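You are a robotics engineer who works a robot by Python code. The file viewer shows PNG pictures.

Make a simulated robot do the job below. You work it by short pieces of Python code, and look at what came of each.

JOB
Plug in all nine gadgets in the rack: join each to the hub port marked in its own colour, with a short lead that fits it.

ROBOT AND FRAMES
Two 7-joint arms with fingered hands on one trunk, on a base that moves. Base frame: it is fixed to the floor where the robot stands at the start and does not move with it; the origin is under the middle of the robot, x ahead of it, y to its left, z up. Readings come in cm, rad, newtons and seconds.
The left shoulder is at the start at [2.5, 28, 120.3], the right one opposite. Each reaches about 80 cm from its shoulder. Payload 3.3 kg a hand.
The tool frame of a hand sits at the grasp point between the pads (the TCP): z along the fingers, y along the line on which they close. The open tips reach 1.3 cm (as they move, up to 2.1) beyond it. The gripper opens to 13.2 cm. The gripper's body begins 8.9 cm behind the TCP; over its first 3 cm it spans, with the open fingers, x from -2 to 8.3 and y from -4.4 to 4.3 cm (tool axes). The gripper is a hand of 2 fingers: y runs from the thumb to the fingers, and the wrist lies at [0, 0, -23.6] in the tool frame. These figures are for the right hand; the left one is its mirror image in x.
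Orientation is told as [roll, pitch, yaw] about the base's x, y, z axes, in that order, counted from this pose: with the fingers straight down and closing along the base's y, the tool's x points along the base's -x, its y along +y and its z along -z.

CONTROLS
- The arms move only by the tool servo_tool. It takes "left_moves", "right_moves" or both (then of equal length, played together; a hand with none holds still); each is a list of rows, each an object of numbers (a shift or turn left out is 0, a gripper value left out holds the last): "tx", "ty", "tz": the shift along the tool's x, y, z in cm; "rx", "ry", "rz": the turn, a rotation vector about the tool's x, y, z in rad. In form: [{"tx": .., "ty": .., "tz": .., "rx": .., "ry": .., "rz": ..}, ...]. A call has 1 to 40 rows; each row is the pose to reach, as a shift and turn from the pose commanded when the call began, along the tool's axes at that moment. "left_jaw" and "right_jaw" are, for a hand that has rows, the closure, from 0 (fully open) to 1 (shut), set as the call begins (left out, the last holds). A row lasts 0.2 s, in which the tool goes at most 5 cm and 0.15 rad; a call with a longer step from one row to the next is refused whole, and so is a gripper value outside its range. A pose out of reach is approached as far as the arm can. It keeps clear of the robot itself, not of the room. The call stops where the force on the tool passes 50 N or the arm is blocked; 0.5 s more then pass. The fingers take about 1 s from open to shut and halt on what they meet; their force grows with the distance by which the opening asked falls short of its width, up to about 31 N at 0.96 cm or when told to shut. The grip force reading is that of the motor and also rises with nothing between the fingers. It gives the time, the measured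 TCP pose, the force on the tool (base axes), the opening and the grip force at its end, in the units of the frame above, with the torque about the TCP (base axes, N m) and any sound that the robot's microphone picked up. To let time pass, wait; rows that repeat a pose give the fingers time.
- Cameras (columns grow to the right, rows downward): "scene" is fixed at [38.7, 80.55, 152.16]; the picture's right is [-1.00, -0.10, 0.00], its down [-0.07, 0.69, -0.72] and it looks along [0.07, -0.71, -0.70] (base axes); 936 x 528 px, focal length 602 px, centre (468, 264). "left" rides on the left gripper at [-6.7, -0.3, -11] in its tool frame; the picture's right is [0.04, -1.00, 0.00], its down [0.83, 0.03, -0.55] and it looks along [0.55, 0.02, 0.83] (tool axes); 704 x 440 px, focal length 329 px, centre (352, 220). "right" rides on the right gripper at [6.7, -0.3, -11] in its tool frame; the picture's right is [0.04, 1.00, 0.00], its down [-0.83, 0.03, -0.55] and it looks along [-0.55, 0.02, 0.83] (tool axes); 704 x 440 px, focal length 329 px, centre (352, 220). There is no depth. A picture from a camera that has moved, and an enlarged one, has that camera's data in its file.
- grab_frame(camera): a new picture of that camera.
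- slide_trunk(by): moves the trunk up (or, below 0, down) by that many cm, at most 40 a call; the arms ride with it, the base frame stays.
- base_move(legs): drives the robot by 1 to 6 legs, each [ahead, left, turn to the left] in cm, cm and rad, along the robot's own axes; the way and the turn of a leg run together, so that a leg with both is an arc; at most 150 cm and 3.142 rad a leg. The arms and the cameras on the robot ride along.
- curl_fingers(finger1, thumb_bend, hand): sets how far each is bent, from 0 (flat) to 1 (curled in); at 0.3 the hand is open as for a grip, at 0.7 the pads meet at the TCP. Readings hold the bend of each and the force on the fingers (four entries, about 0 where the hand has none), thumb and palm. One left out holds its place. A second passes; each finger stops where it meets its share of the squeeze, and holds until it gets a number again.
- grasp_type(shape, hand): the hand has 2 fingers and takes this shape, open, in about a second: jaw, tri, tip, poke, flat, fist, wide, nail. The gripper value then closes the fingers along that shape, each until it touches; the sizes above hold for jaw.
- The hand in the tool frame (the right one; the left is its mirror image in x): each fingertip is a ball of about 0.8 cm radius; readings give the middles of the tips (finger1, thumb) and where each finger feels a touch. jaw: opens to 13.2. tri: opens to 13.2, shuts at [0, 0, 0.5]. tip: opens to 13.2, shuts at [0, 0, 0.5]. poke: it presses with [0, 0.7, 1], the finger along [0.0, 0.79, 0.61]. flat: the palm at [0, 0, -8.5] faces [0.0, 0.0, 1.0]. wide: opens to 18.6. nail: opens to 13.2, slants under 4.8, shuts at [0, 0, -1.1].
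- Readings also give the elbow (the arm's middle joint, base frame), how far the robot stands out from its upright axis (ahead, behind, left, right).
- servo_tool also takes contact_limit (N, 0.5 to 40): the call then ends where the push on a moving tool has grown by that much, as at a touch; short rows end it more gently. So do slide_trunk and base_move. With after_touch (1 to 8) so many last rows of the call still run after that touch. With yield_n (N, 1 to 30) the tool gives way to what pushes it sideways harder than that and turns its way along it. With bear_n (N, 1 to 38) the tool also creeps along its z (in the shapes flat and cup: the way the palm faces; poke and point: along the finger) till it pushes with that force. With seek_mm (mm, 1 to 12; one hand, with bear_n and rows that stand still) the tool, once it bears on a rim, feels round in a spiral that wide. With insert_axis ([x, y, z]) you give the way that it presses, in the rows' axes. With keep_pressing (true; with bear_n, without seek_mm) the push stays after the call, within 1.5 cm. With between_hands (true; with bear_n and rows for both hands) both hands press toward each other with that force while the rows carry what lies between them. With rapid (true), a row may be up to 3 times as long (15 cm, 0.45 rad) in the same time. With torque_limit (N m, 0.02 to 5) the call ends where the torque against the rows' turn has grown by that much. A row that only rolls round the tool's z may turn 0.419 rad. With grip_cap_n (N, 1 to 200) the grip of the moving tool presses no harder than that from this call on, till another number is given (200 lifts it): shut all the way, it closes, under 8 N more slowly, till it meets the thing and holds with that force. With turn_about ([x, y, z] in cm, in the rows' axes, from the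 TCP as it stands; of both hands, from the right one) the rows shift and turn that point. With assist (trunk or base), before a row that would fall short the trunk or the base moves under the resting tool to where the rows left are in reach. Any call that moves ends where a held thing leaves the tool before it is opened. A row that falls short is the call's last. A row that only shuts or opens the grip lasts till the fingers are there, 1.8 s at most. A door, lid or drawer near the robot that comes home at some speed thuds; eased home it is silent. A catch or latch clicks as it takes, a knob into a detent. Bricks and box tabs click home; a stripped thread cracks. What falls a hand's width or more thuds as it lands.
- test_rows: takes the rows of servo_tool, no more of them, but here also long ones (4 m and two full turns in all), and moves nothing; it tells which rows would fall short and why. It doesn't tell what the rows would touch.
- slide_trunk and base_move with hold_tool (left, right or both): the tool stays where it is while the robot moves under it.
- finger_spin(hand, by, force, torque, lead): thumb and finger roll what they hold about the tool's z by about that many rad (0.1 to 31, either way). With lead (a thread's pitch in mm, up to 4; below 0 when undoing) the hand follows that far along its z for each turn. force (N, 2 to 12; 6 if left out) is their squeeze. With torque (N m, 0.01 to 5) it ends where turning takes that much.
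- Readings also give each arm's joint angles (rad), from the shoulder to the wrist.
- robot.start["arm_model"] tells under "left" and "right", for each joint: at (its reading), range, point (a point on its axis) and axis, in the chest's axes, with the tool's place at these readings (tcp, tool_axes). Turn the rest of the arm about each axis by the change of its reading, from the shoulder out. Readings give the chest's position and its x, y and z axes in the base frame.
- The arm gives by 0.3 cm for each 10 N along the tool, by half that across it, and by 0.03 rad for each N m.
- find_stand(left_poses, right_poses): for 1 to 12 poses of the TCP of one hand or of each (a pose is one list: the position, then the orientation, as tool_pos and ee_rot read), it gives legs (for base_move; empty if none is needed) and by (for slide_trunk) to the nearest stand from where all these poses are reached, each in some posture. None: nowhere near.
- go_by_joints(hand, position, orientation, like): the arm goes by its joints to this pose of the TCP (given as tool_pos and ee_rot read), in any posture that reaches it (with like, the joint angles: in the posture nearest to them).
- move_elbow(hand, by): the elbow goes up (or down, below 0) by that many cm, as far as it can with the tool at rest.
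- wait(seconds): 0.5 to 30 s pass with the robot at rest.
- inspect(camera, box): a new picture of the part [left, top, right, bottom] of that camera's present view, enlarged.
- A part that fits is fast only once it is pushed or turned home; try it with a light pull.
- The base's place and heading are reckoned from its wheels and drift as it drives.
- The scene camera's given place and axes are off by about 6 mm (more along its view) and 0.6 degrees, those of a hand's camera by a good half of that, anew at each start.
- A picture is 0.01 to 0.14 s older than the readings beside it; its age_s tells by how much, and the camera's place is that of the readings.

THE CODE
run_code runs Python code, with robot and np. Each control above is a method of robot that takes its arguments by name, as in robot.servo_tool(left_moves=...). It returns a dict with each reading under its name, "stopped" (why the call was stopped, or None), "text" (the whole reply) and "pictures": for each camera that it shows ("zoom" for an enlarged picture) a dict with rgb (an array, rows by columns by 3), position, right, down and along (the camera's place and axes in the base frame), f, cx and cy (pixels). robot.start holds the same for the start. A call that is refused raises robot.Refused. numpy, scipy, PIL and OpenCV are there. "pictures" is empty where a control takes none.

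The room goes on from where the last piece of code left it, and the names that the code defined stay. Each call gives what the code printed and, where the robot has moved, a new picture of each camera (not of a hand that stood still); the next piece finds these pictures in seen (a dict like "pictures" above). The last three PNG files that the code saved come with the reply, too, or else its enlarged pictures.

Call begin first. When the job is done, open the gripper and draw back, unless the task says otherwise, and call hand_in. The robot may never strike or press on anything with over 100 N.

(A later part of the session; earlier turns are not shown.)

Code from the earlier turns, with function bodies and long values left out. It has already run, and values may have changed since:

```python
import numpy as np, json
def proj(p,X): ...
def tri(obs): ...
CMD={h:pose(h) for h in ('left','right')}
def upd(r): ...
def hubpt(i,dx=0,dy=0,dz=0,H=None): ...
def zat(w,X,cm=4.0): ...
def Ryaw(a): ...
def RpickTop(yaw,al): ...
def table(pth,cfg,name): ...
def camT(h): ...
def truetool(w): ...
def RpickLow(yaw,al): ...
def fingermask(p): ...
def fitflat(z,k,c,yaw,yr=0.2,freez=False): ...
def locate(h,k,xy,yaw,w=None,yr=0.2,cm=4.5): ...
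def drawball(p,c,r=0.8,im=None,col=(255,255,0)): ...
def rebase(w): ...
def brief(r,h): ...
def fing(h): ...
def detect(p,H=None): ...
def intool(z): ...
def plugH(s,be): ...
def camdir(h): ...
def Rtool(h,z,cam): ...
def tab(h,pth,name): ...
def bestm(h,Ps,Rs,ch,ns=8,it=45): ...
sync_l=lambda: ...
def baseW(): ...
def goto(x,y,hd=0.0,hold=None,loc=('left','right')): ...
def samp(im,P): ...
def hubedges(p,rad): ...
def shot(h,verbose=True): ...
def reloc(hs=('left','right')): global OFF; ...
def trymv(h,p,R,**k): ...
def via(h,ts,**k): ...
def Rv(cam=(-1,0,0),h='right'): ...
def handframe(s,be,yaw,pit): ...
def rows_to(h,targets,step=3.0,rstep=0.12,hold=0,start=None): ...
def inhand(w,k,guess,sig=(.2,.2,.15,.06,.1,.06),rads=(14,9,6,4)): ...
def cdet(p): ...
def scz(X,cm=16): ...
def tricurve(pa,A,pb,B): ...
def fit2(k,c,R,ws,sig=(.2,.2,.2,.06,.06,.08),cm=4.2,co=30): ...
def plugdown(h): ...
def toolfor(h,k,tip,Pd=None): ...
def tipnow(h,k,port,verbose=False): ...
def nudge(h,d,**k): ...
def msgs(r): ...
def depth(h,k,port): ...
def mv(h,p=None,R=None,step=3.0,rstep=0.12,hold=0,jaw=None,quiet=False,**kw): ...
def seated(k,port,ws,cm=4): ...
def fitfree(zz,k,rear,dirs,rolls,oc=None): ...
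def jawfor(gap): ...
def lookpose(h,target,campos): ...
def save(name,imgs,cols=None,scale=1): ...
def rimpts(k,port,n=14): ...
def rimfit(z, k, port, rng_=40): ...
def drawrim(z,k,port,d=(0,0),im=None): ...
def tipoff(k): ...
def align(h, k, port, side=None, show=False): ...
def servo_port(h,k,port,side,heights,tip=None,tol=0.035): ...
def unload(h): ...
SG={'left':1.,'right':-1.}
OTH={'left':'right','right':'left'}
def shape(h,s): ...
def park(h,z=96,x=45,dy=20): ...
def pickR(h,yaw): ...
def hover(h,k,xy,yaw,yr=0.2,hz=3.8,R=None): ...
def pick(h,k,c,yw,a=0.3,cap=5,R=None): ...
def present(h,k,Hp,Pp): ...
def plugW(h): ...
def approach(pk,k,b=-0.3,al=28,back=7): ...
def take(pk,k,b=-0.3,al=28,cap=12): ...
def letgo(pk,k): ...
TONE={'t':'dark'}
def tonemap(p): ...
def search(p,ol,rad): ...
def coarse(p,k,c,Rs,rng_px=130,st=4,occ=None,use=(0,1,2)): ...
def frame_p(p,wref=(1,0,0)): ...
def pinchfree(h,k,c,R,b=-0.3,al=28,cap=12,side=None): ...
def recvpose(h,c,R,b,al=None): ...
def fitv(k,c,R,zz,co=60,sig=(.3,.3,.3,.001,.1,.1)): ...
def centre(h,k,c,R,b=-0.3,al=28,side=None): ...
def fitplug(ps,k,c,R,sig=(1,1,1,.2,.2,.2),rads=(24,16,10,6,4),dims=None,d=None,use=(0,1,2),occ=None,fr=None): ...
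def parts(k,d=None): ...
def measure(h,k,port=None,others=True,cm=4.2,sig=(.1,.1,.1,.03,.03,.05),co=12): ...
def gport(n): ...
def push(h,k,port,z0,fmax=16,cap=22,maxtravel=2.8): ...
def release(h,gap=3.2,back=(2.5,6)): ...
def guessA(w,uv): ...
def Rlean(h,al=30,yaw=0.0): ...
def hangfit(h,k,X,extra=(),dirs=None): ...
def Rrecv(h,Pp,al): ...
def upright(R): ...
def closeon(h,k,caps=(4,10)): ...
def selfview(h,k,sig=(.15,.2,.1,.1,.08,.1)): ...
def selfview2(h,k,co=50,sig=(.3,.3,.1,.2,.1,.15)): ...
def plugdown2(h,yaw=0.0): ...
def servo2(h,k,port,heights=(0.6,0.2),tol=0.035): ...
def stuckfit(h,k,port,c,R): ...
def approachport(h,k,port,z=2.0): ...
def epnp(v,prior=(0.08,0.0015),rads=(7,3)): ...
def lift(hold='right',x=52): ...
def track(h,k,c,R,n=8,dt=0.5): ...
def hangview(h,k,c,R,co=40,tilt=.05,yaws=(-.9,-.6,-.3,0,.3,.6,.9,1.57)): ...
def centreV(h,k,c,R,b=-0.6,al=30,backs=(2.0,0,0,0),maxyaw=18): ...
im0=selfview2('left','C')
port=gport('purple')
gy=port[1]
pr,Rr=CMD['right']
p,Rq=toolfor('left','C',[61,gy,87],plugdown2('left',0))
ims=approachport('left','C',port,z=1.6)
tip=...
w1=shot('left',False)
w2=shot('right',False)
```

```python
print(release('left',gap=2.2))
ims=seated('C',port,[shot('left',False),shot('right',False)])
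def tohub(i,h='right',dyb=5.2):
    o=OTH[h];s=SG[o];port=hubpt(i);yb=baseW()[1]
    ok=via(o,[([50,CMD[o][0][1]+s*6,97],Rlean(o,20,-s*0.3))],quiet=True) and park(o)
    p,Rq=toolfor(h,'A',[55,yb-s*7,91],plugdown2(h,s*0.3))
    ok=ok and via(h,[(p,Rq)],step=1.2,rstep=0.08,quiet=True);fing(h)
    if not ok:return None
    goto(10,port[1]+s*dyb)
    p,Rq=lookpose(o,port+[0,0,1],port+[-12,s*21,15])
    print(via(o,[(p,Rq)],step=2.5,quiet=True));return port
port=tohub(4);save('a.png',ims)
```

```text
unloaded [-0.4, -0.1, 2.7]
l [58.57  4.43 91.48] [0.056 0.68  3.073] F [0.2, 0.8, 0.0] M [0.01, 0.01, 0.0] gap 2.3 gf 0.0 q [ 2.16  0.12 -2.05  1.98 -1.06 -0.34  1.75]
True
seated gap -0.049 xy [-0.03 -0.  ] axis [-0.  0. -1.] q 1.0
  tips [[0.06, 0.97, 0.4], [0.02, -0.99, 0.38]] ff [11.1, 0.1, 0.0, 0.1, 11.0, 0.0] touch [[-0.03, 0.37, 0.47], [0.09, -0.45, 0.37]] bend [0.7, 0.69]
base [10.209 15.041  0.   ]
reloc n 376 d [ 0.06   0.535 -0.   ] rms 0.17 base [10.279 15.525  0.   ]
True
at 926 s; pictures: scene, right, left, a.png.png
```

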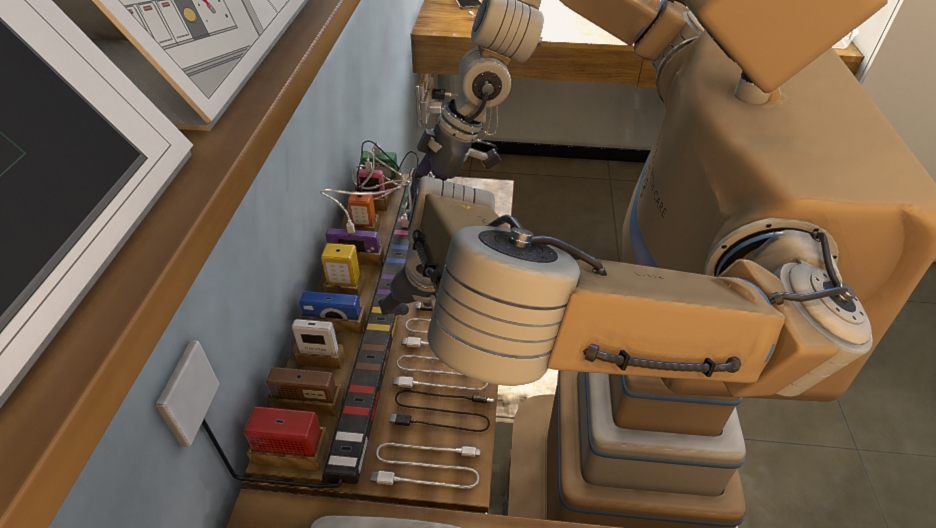

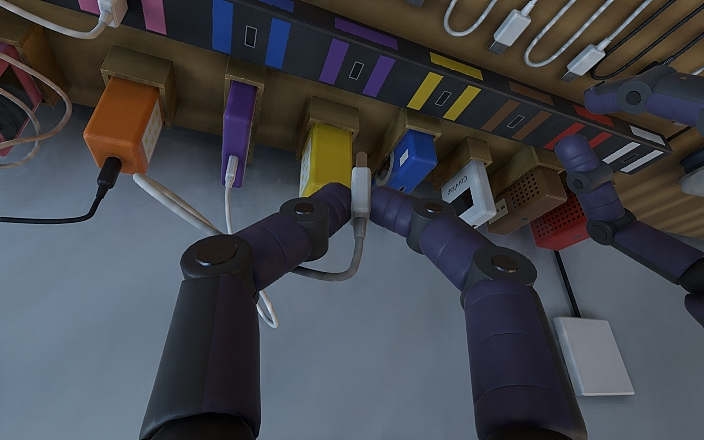

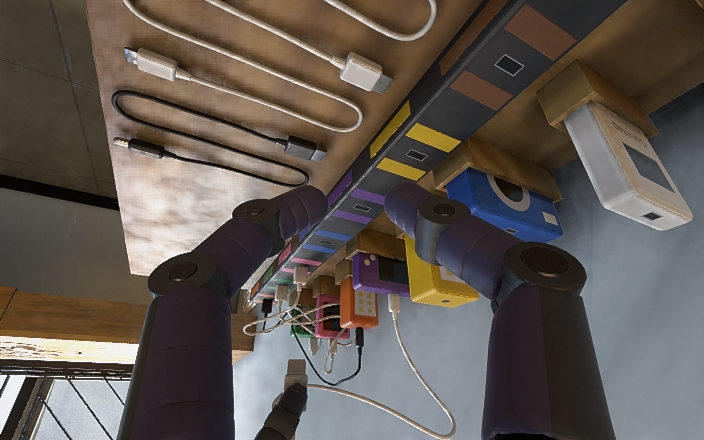

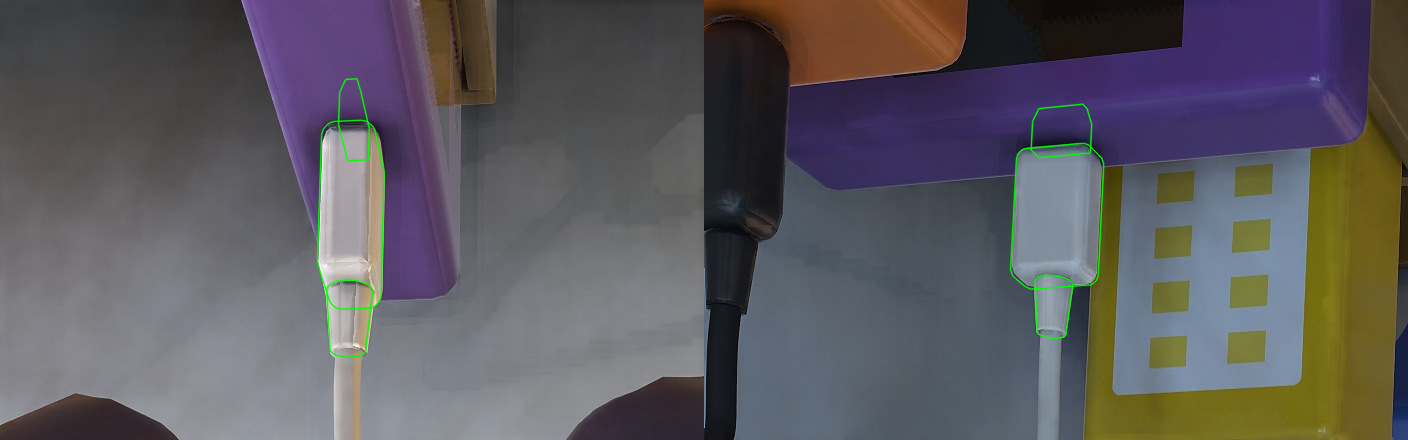

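```python
def insertA(h,port):
    ims=approachport(h,'A',port)
    if not ims:return False,[]
    tip,ims2,ok=servo2(h,'A',port)
    if not ok or np.abs((tip-port)[:2]).max()>0.07: print('not aligned');return False,ims2
    sn=push(h,'A',port,tip[2]-port[2],maxtravel=2.2)
    if sn: print(release(h))
    return sn,ims2+seated('A',port,[shot(h,False),shot(OTH[h],False)])
sn,ims=insertA('right',port);save('a.png',ims,2)
```

```text
r [59.16 10.88 83.45] [ 0.041 -0.487 -0.005] F [-0.9, -0.2, -0.3] M [-0.01, 0.01, -0.04] gap 0.45 gf 12.0 q [ 1.87 -0.04 -1.96  1.56 -1.15 -0.24  1.6 ]
  tips [[0.06, 0.97, 0.4], [-0.02, -0.9, 0.43]] ff [11.3, 0.0, 0.0, 0.1, 11.3, 0.0] touch [[0.08, 0.45, 0.37], [-0.05, -0.33, 0.34]] bend [0.7, 0.69]
pnp[r] n 158 dx [-0.04 -0.02 -0.07] mrad [ 0.8  0.2 -0.9] rms 0.17
pnp[l] n 83 dx [-0.15 -0.02 -0.09] mrad [ 0.  -0.1  0. ] rms 0.19
fit2 d [ 0.003 -0.031  0.033] rot [-0.013 -0.039  0.012] q 0.7
pinch in plug [-0.33  0.09 -0.09] closing [ 0.001 -0.     1.   ] alpha 28.6
tip-port [-0.103  0.23   2.074] axis [-0.013  0.038 -0.999] w [-1.    -0.016  0.013]
tip-port [0.034 0.014 0.981] axis [-0.006  0.004] yaw -0.004 | e [-0.02 -0.   -0.  ] inhand d [ 0.01  0.   -0.  ] rim 0.9 q 0.87 side 0.021 n 149
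tip-port [-0.006 -0.045  0.625] axis [-0.003  0.002] yaw -0.004 | e [-0.01 -0.01  0.  ] inhand d [0.01 0.   0.  ] rim 0.75 q 0.93 side 0.021 n 144
tip-port [ 0.021 -0.024  0.105] axis [-0.005 -0.002] yaw -0.003 | e [-0.04 -0.01 -0.06] inhand d [0.   0.   0.01] rim 0.7 q 0.92 side 0.019 n 134
  >> ['heard: snap']
push ['-0.05:0.3', '-0.17:2.4', '-0.24:4.3', '-0.36:5.7', '-0.58:10.0', '-0.63:13.0', '-1.08:11.5', '-1.12:14.0'] F [0.2, -0.6, 14.0] snap True
unloaded [2.1, 2.1, 2.3]
r [52.25 10.59 87.81] [ 0.002 -0.502 -0.001] F [-0.1, -0.9, 0.6] M [0.01, 0.02, -0.04] gap 3.25 gf 0.1 q [ 2.09 -0.1  -1.93  1.88 -1.23 -0.14  1.97]
True
seated gap 0.005 xy [0.01 0.01] axis [-0.  0. -1.] q 1.0
at 948 s; pictures: scene, right, a.png.png
```

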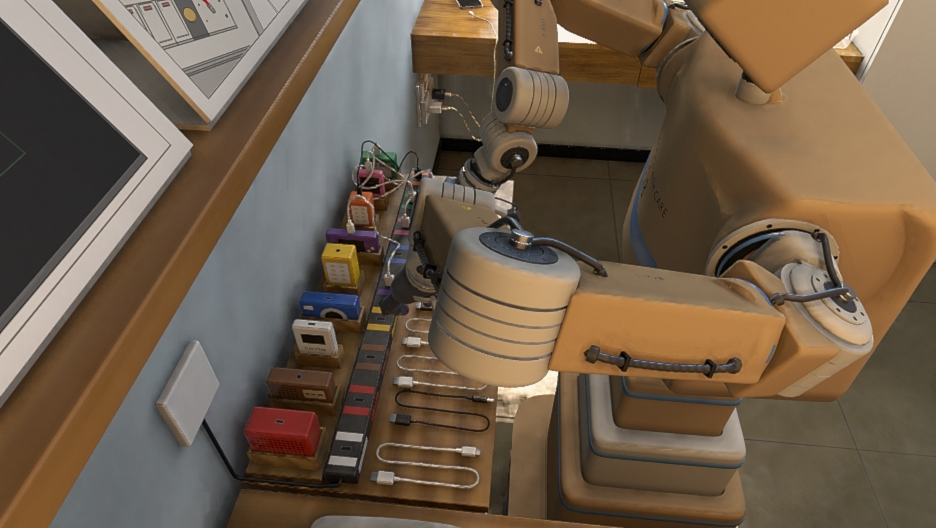

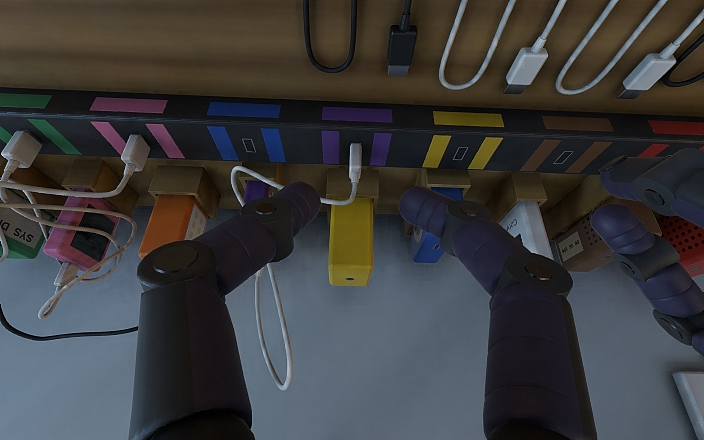

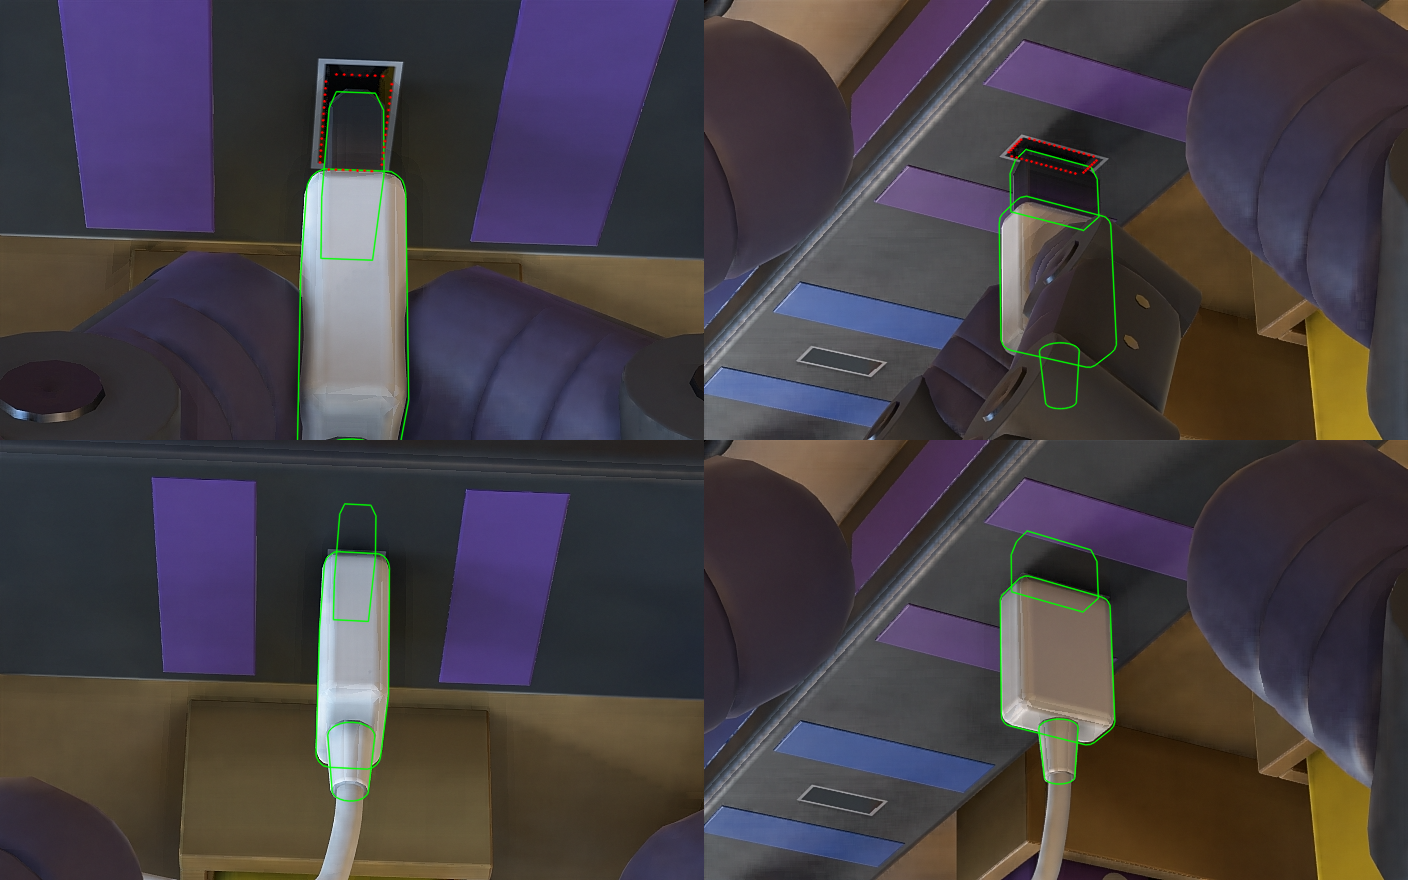

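```python
def clearhands():
    print(via('right',[(CMD['right'][0]+[-3,-3,5],CMD['right'][1])],quiet=True),park('right'),via('left',[(CMD['left'][0]+[-3,3,5],CMD['left'][1])],quiet=True),park('left'))
clearhands();goto(10,8.2)
TONE['t']='dark'
res=hover('left','A',[52.7,13.1],0.0);c,yw,im,z=res;save('a.png',[im])
```

```text
True True True True
base [10.254  8.415 -0.003]
reloc n 251 d [-0.042 -0.165 -0.001] rms 0.17 base [10.212  8.281 -0.004]
pnp[l] n 90 dx [0.08 0.16 0.03] mrad [-0.  -0.8 -1.2] rms 0.18
rebase [-0.073  0.199  0.07 ] [ 0.003 -0.003 -0.004]
A [52.814 13.131 76.537] yaw 0.028 q 0.96 score 0.03
at 961 s; pictures: scene, right, left, a.png.png
```

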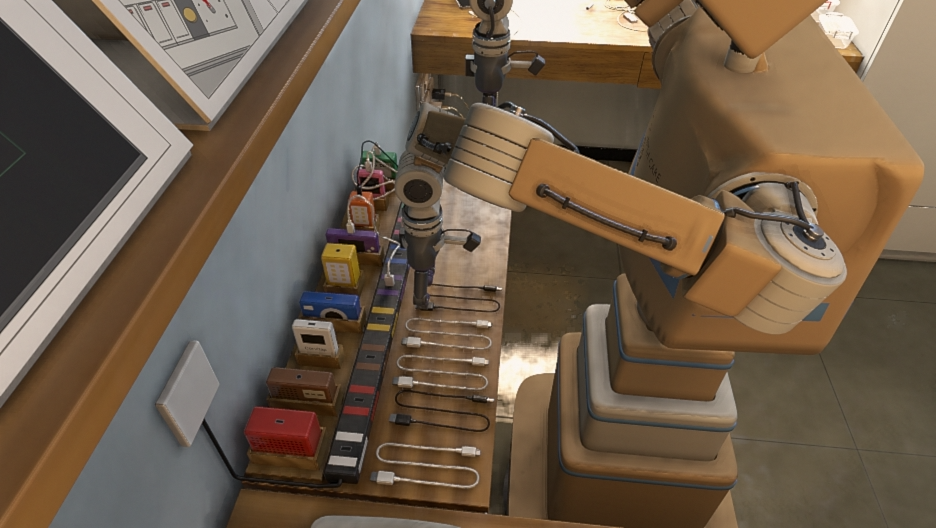

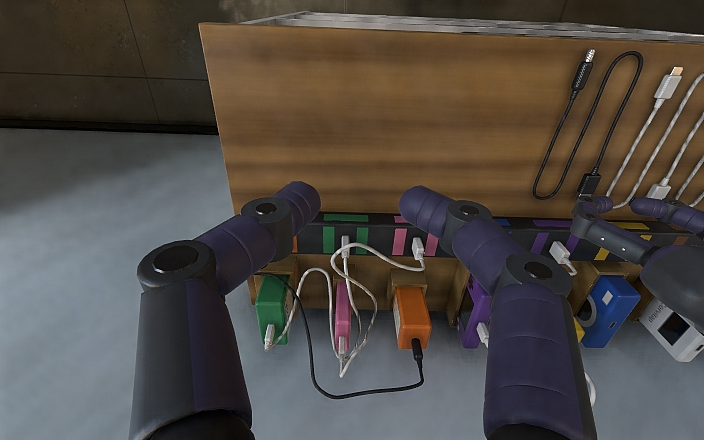

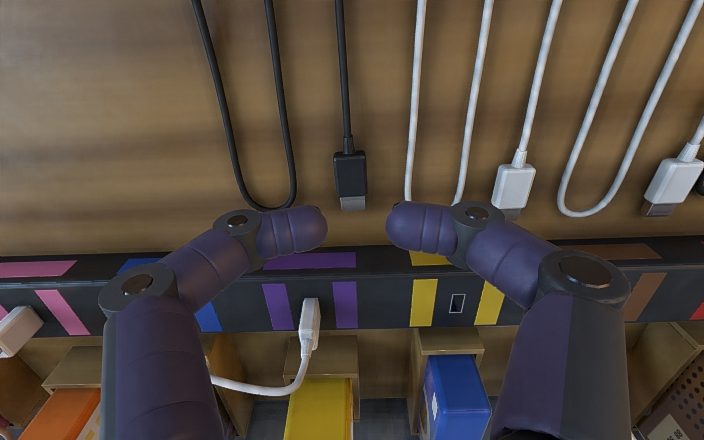

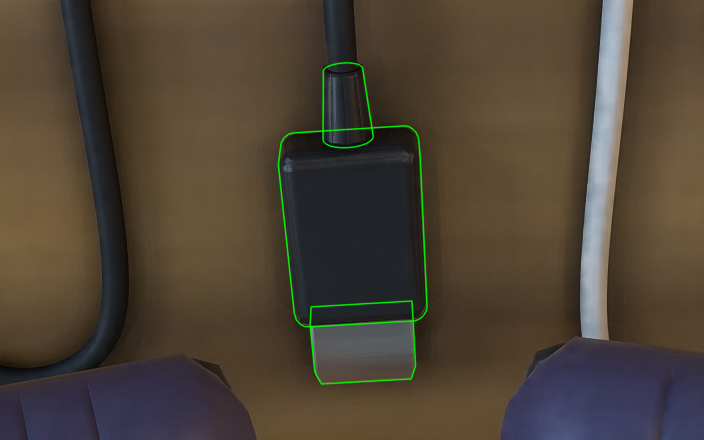

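```python
ok,ims=pick('left','A',c,yw);print(ok);save('a.png',ims,2)
if ok:
    ok=present('left','A',[51.3,9,86.8],handframe(1,45,-0.35,0.15));print(ok)
    if ok: ims2=approach('left','A');save('a.png',ims+ims2,2)
```

```text
A [52.817 13.14  76.536] yaw 0.025 q 0.72 score 0.025
  >> ["stopped in row 8 (left hand): the force on the tool changed by as much as was asked; the commanded pose now lies on the row's line, as far along as th"]
touch z -0.01
  tips [[-0.01, 1.26, -1.15], [0.03, -1.47, -1.25]] ff [3.8, 0.1, 0.1, 0.0, 3.8, 0.1] touch [[0.03, 0.71, -1.11], [-0.11, -0.83, -1.05]] bend [0.72, 0.56]
l [53.22 12.99 78.03] [ 0.    -0.001 -3.11 ] F [0.2, -0.3, -0.1] M [-0.05, 0.01, 0.02] gap 1.26 gf 5.8 q [ 1.84 -0.18 -2.14  1.21 -1.06  0.4   1.46]
  tips [[-0.01, 1.26, -1.15], [0.03, -1.47, -1.25]] ff [3.7, 0.1, 0.0, 0.0, 3.7, 0.0] touch [[0.06, 0.69, -1.04], [0.0, -0.75, -1.02]] bend [0.72, 0.56]
in hand [-0.3  -0.08 -0.72] rot [-0.01 -0.01 -0.  ] q 0.94
True
l [51.25  8.61 86.  ] [-0.223 -0.786 -1.769] F [0.9, 0.6, -0.4] M [0.0, 0.03, 0.03] gap 1.25 gf 5.3 q [ 1.56  0.15 -1.52  0.97 -1.27  0.68  2.19]
  tips [[-0.01, 1.26, -1.15], [0.03, -1.47, -1.25]] ff [3.7, 0.1, 0.0, 0.0, 3.6, 0.0] touch [[-0.06, 0.71, -1.16], [0.02, -0.74, -1.11]] bend [0.72, 0.56]
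True
r [46.38  5.88 91.96] [ 0.791 -0.198 -0.698] F [-0.3, 0.9, -0.1] M [-0.01, -0.02, 0.0] gap 3.06 gf 0.1 q [ 2.43  0.   -2.22  2.45 -0.58 -0.67  2.84]
pnp[r] n 92 dx [-0.05 -0.06  0.01] mrad [ 1.3 -0.1  0.3] rms 0.12
pnp[l] n 62 dx [ 0.02 -0.03 -0.02] mrad [0.2 0.1 0.8] rms 0.18
rebase [-0.044  0.245  0.007] [-0.001  0.002 -0.002]
fit2 d [ 0.017 -0.001 -0.04 ] rot [-0.013 -0.038  0.004] q 0.81
at 978 s; pictures: scene, right, left, a.png.png
```

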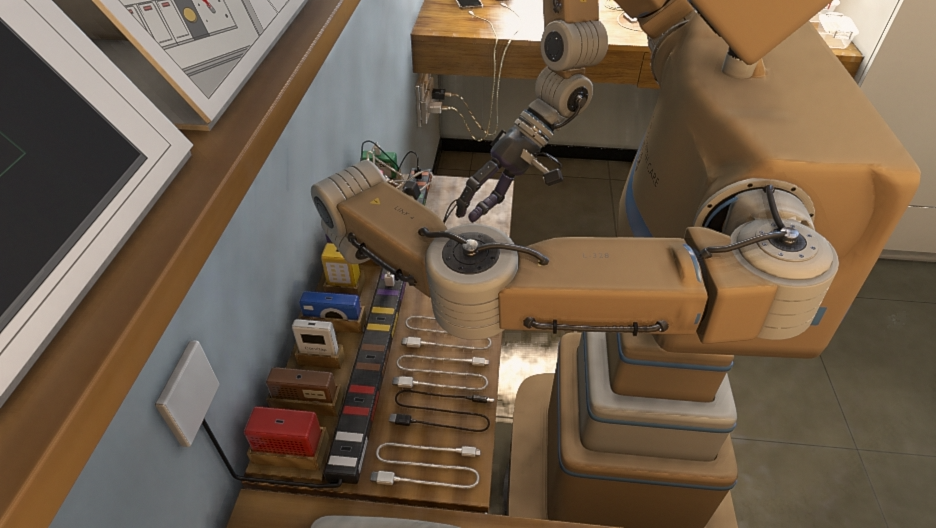

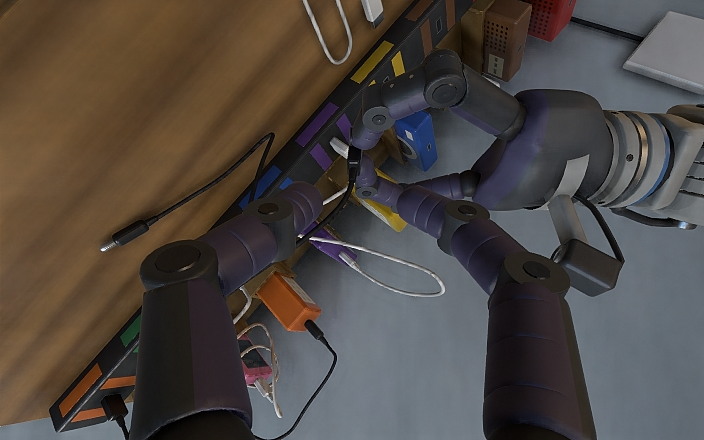

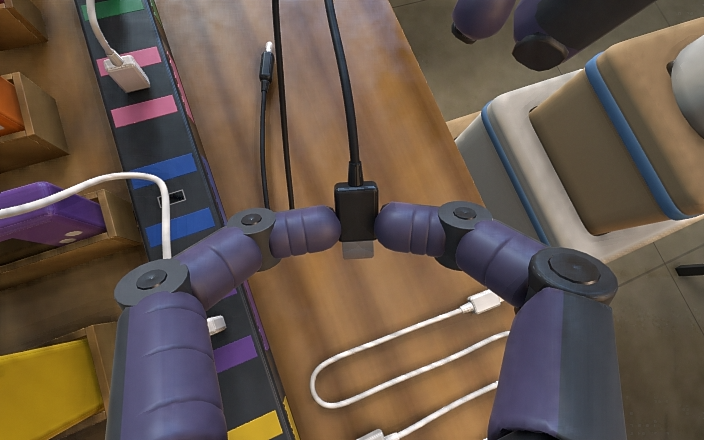

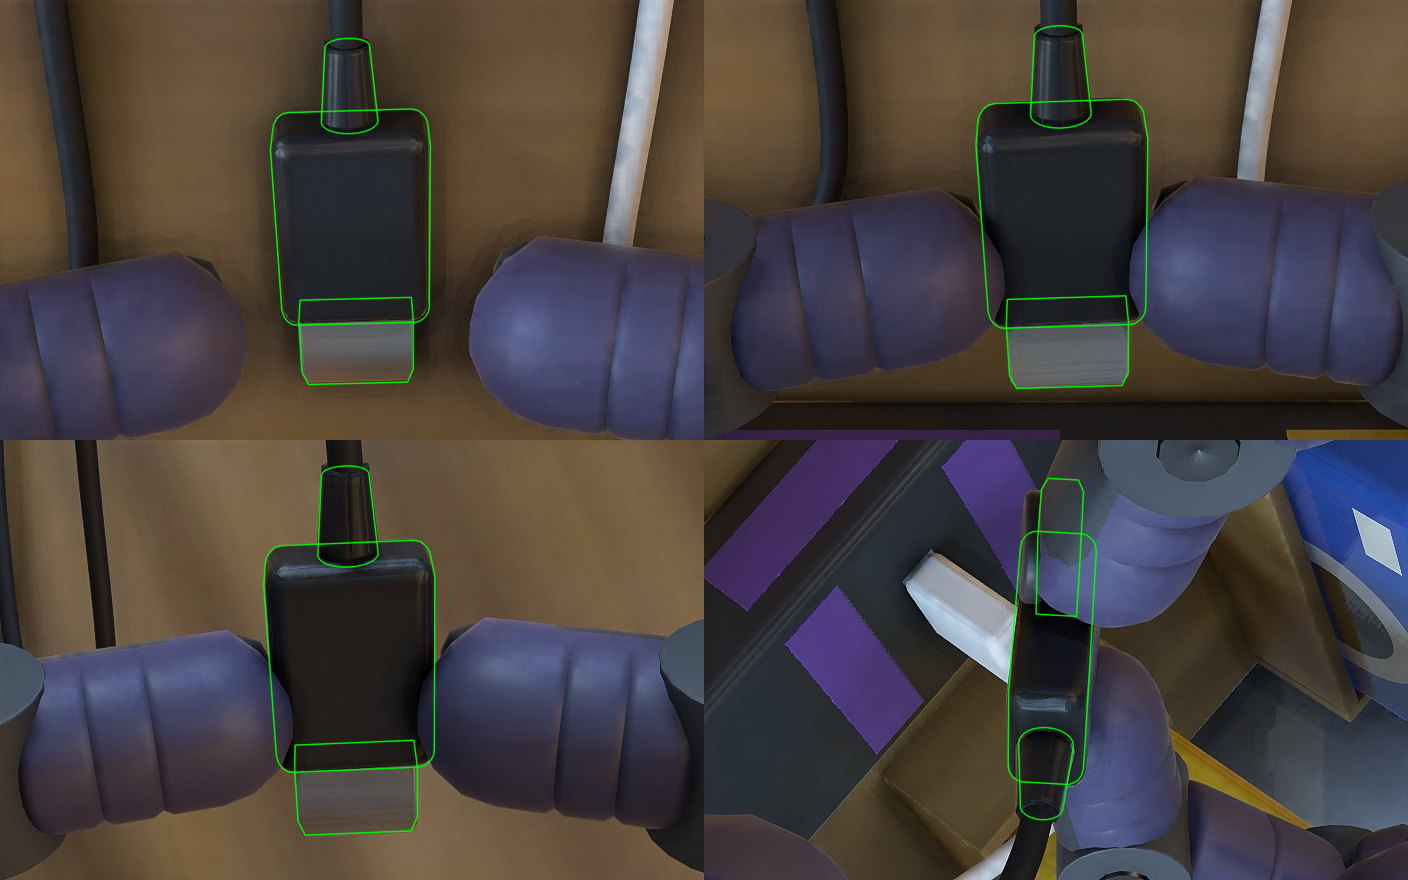

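```python
ok,ims=take('left','A');print(ok)
if ok:
    ims=letgo('left','A');print(lift())
    wl=shot('left');X=np.array([51,baseW()[1]-0.5,85.2]);s1=scz(X,12);z1=zat(wl,X,12)
    save('b.png',ims);save('a.png',[z1['rgb'],s1['rgb']])
```

```text
fit2 d [-0.009  0.001  0.004] rot [-0.028 -0.031 -0.002] q 0.82
r [51.11  8.31 87.2 ] [ 0.873 -0.2   -0.693] F [0.4, 1.2, -0.1] M [0.03, -0.03, -0.04] gap 0.42 gf 12.0 q [ 2.01  0.15 -2.18  2.23 -0.53 -0.83  2.38]
  tips [[0.01, 1.0, 0.48], [0.01, -0.9, 0.38]] ff [11.0, 0.1, 0.1, 0.0, 11.2, 0.1] touch [[0.05, 0.48, 0.47], [0.03, -0.28, 0.48]] bend [0.69, 0.69]
True
  tips [[0.01, 1.0, 0.48], [0.04, -0.95, 0.49]] ff [10.7, 0.0, 0.0, 0.1, 10.9, 0.0] touch [[0.02, 0.57, 0.5], [0.04, -0.28, 0.55]] bend [0.69, 0.69]
pnp[r] n 101 dx [ 0.14 -0.2  -0.02] mrad [0.7 3.3 0.2] rms 0.18
pnp[l] n 103 dx [-0.1   0.05 -0.07] mrad [-0.3 -0.3 -0.1] rms 0.22
fit2 d [-0.02  -0.014  0.104] rot [ 0.006  0.015 -0.003] q 0.75
pinch in plug [-0.28  0.01 -0.11] closing [-0.015  0.006  1.   ] alpha 27.9
r [ 52.04  12.98 118.97] [ 0.873 -0.2   -0.693] F [0.6, -0.2, -0.9] M [-0.03, 0.0, -0.01] gap 0.36 gf 12.1 q [ 2.67  0.18 -1.74  1.76 -0.86  0.23  2.52]
  tips [[0.01, 1.0, 0.48], [0.04, -0.95, 0.49]] ff [11.1, 0.0, 0.0, 0.0, 11.1, 0.0] touch [[-0.04, 0.46, 0.6], [0.0, -0.46, 0.53]] bend [0.69, 0.69]
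True
pnp[l] n 148 dx [0.05 0.02 0.02] mrad [-0.1  0.4  0.1] rms 0.2
at 1012 s; pictures: scene, right, left, b.png.png, a.png.png
```

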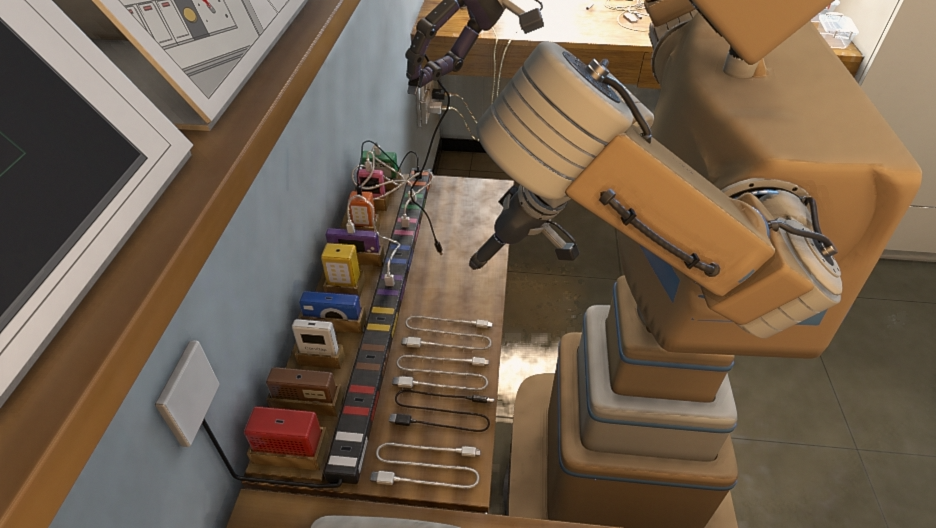

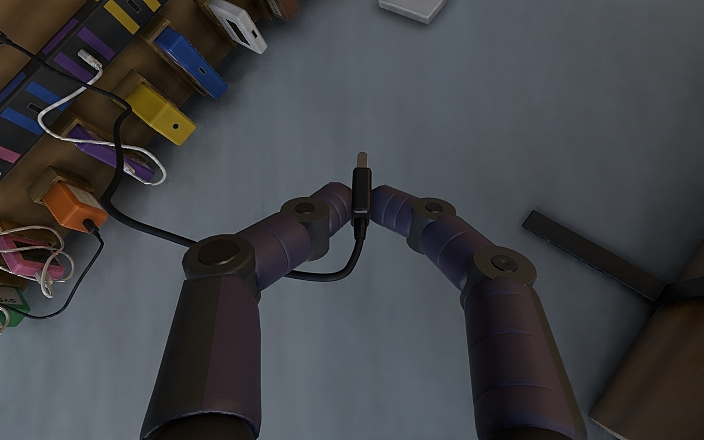

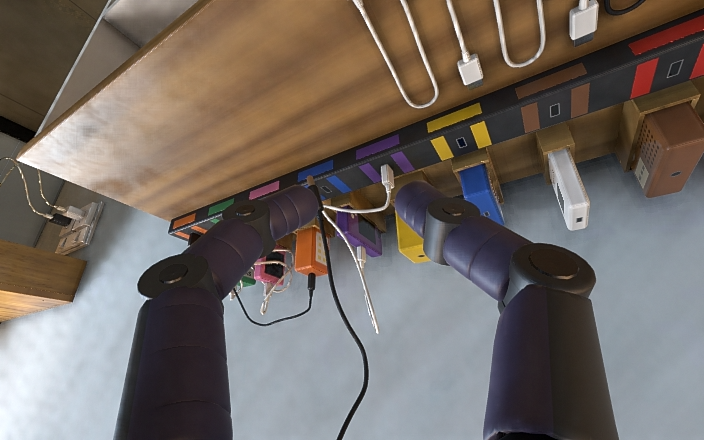

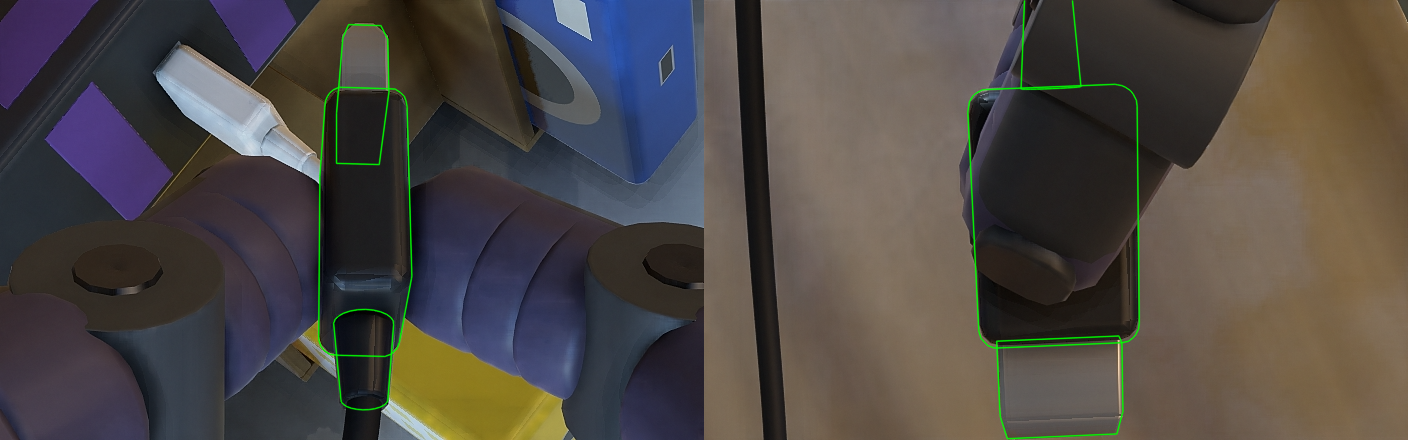

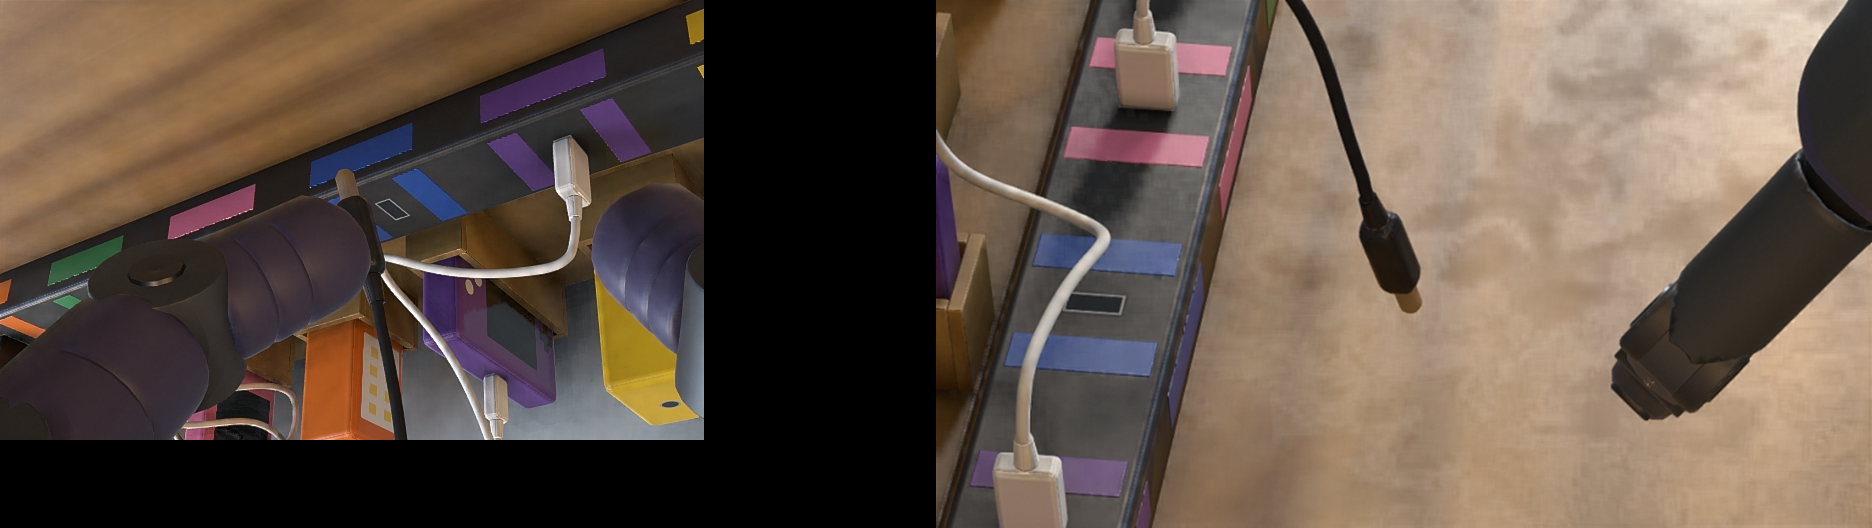

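```python
X,e=tri([(z1,345,172),(s1,1412-936,310)]);X2,e2=tri([(z1,376,303),(s1,1368-936,197)]);print(X,e,X2,e2)
pdir=(X-X2)/np.linalg.norm(X-X2);c=X-pdir*2.1;print(pdir,c)
shape('left','nail')
Rq=Rlean('left',28,-0.7);side=Rq[:,0]*camdir('left')
print(via('left',[(c-5*Rq[:,2]+2.2*side,Rq)],step=1.5,hold=3,jaw=jawfor(2.6)));upd(robot.wait(seconds=1))
def frameB(p,yaw):
    w=Ryaw(yaw)[:,0];w=w-p*(w@p);w/=np.linalg.norm(w);return np.column_stack([p,w,np.cross(p,w)])
w=shot('left');rebase(w)
c,R,ims=fitv('B',c,frameB(pdir,-0.7),[zat(w,c,4.5),scz(c,5)],co=40);save('a.png',ims)
```

```text
[50.891  7.55  83.59 ] [0.013, 0.013] [51.686  8.173 87.549] [0.002, 0.002]
[-0.195 -0.153 -0.969] [51.3    7.87  85.625]
l [47.9  10.52 88.94] [0.    0.485 2.442] F [0.2, -0.1, -0.7] M [-0.03, -0.04, -0.02] gap 2.78 gf 4.4 q [ 2.07  0.14 -1.85  2.1  -1.02 -0.19  1.26]
True
pnp[l] n 108 dx [ 0.05 -0.17 -0.05] mrad [ 0.3  0.1 -0.1] rms 0.15
rebase [-0.107 -0.099 -0.064] [0.004 0.002 0.   ]
fit [51.411  7.951 85.553] p [-0.205 -0.162 -0.965] w [ 0.756 -0.653 -0.051] q 0.52
at 1017 s; pictures: scene, left, a.png.png
```

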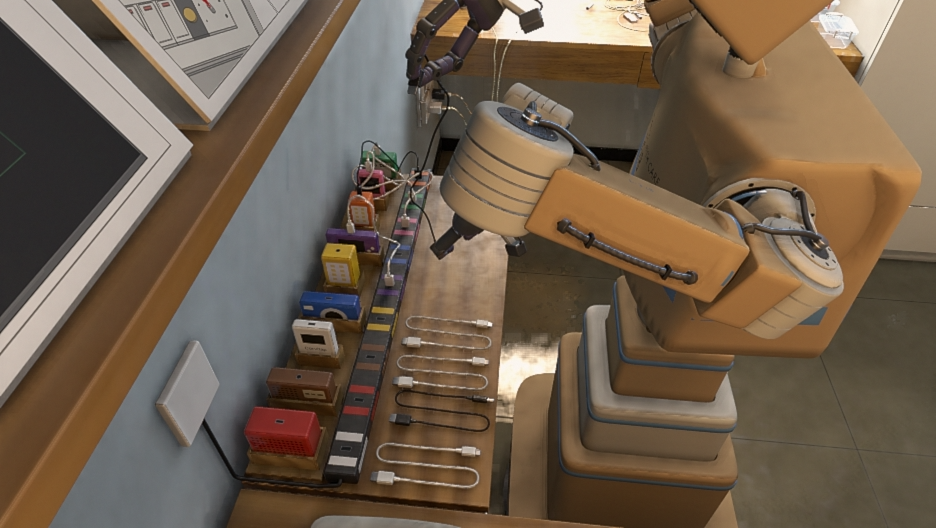

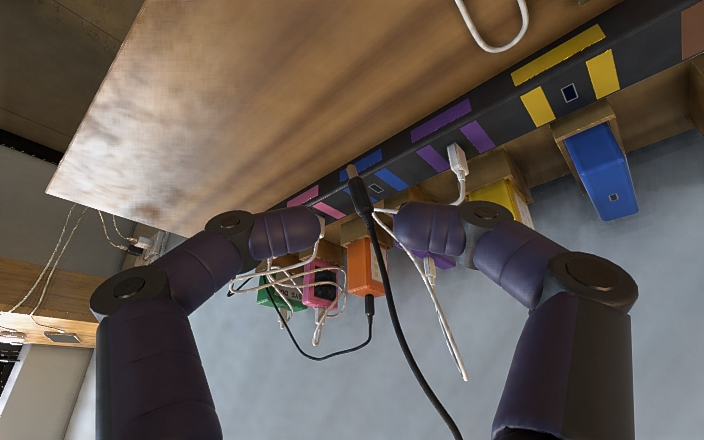

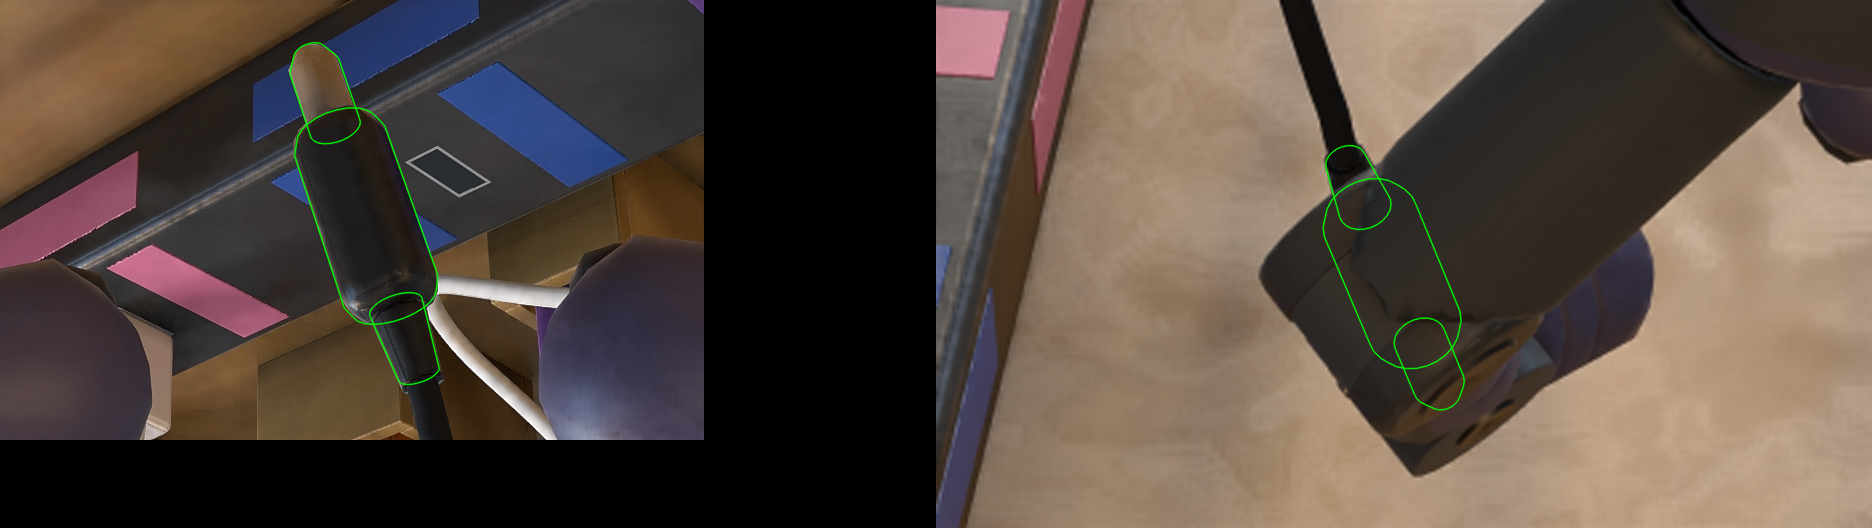

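```python
c=np.array([51.37,7.92,85.58])
pq,Rq=recvpose('left',c,R,-0.4,31);side=Rq[:,0]*camdir('left')
if via('left',[(pq-2.5*Rq[:,2]+1.0*side,Rq)],step=0.8,rstep=0.06,hold=1):
    c,R,ims=centre('left','B',c,R,b=-0.4,al=31)
    mv('left',jaw=jawfor(1.6),hold=4,quiet=True)
    for cp in (3,6,10):
        mv('left',jaw=1.0,hold=7 if cp==3 else 3,grip_cap_n=cp,quiet=True);fing('left')
        if cp!=6: ims.append(selfview2('left','B',co=30))
    save('a.png',ims,2)
```

```text
l [50.37  9.06 86.55] [0.291 0.466 2.578] F [-0.1, -0.4, 0.0] M [0.03, -0.01, -0.01] gap 2.51 gf 0.1 q [ 1.89  0.31 -1.86  1.93 -0.81 -0.09  0.99]
moved [ 0.02  0.02 -0.09] err [ 0.06  0.07 -0.03] q 0.92
moved [-0.01  0.02 -0.04] err [-0.03 -0.06 -0.07] q 0.94
moved [ 0.05  0.01 -0.04] err [ 0.06  0.03 -0.03] q 0.93
  tips [[0.06, 0.5, -1.11], [-0.05, -0.8, -1.19]] ff [0.0, 0.1, 0.0, 0.1, 0.0, 0.0] touch None bend [0.76, 0.87]
pinch in plug [-0.27 -0.22 -0.08] closing [0.002 0.    1.   ] alpha 30.9 q 0.22
  tips [[0.06, 0.5, -1.11], [-0.04, -0.67, -1.23]] ff [0.1, 0.1, 0.1, 0.0, 0.1, 0.1] touch None bend [0.76, 0.87]
  tips [[0.06, 0.5, -1.11], [-0.04, -0.67, -1.23]] ff [0.1, 0.1, 0.0, 0.1, 0.1, 0.0] touch None bend [0.76, 0.87]
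pinch in plug [-0.25 -0.26 -0.04] closing [0.024 0.001 1.   ] alpha 32.5 q 0.29
at 1031 s; pictures: scene, left, a.png.png
```

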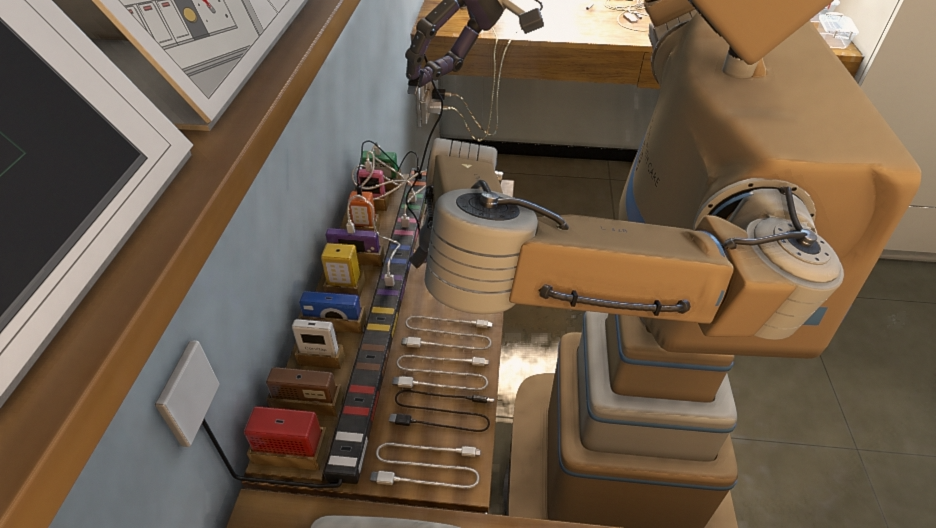

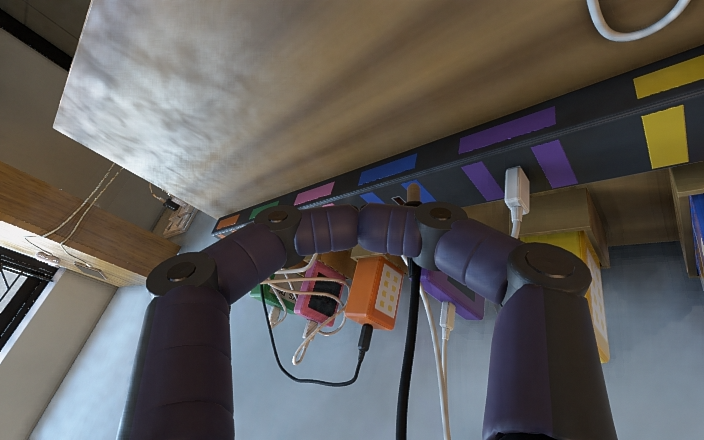

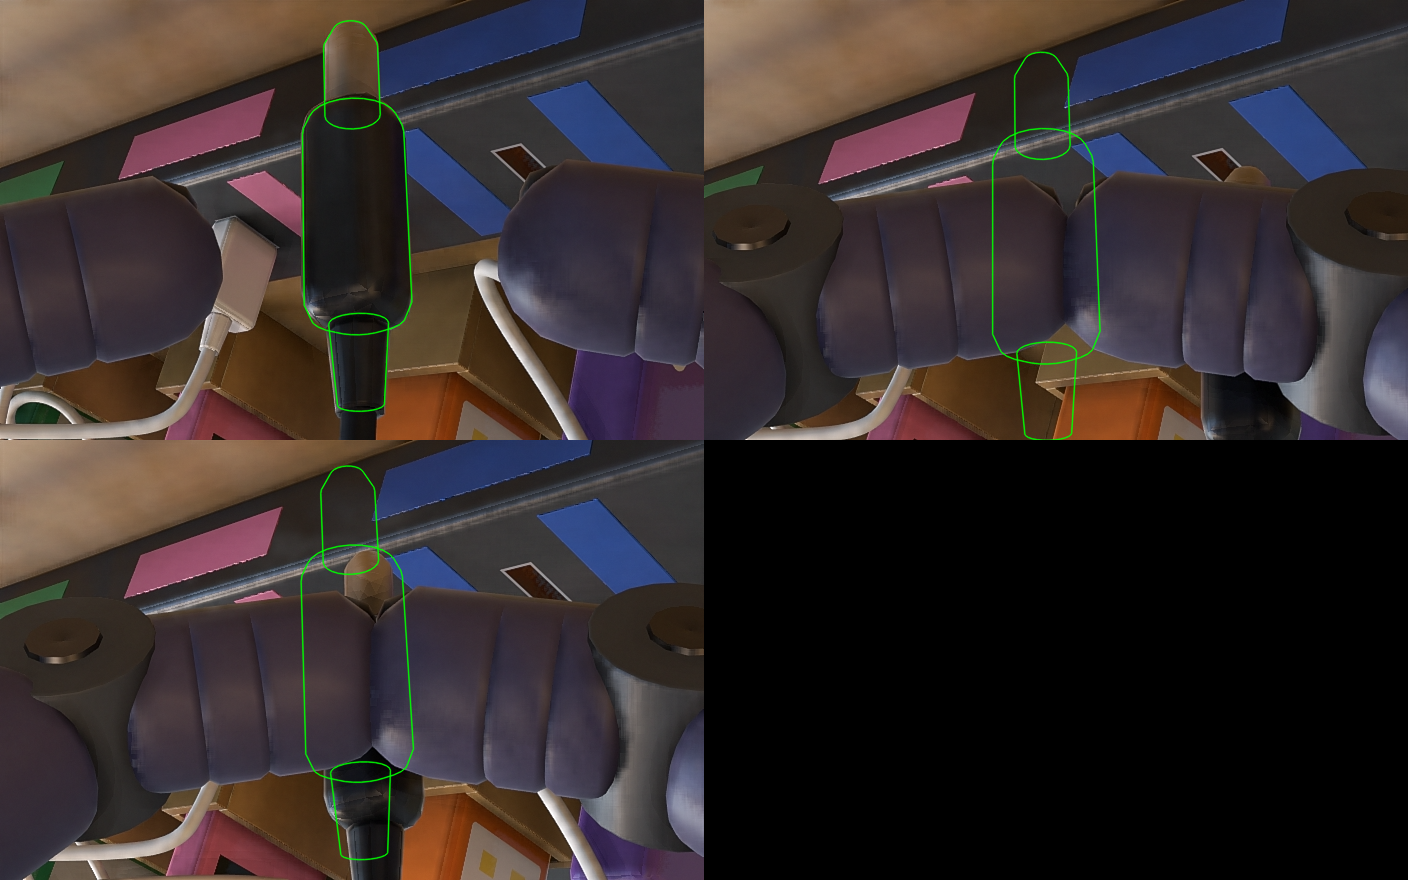

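```python
p,Rq=CMD['left'];side=Rq[:,0]*camdir('left')
mv('left',p-2.5*Rq[:,2]+3.5*side,step=0.6,quiet=True)
mv('left',c+[-6,2.5,3],Rlean('left',28,-0.4),jaw=jawfor(2.6),hold=3,grip_cap_n=200,quiet=True);upd(robot.wait(seconds=4))
w=shot('left');rebase(w);wr=shot('right');print(proj(wr,c))
c,R,ims=fitv('B',c,R,[zat(w,c,4.5),scz(c,5)],co=70);save('a.png',ims+[zat(wr,c,6)['rgb']],2)
```

```text
pnp[l] n 120 dx [ 0.1  -0.05 -0.03] mrad [ 0.  -0.  -1.2] rms 0.18
rebase [ 0.085 -0.066 -0.054] [-0.004 -0.003  0.002]
pnp[r] n 77 dx [-0.03 -0.15  0.05] mrad [ 0.6  0.1 -0.5] rms 0.15
[-4.861 33.046]
fit [51.405  7.917 85.289] p [-0.192 -0.156 -0.969] w [ 0.757 -0.652 -0.045] q 0.84
at 1042 s; pictures: scene, left, a.png.png
```

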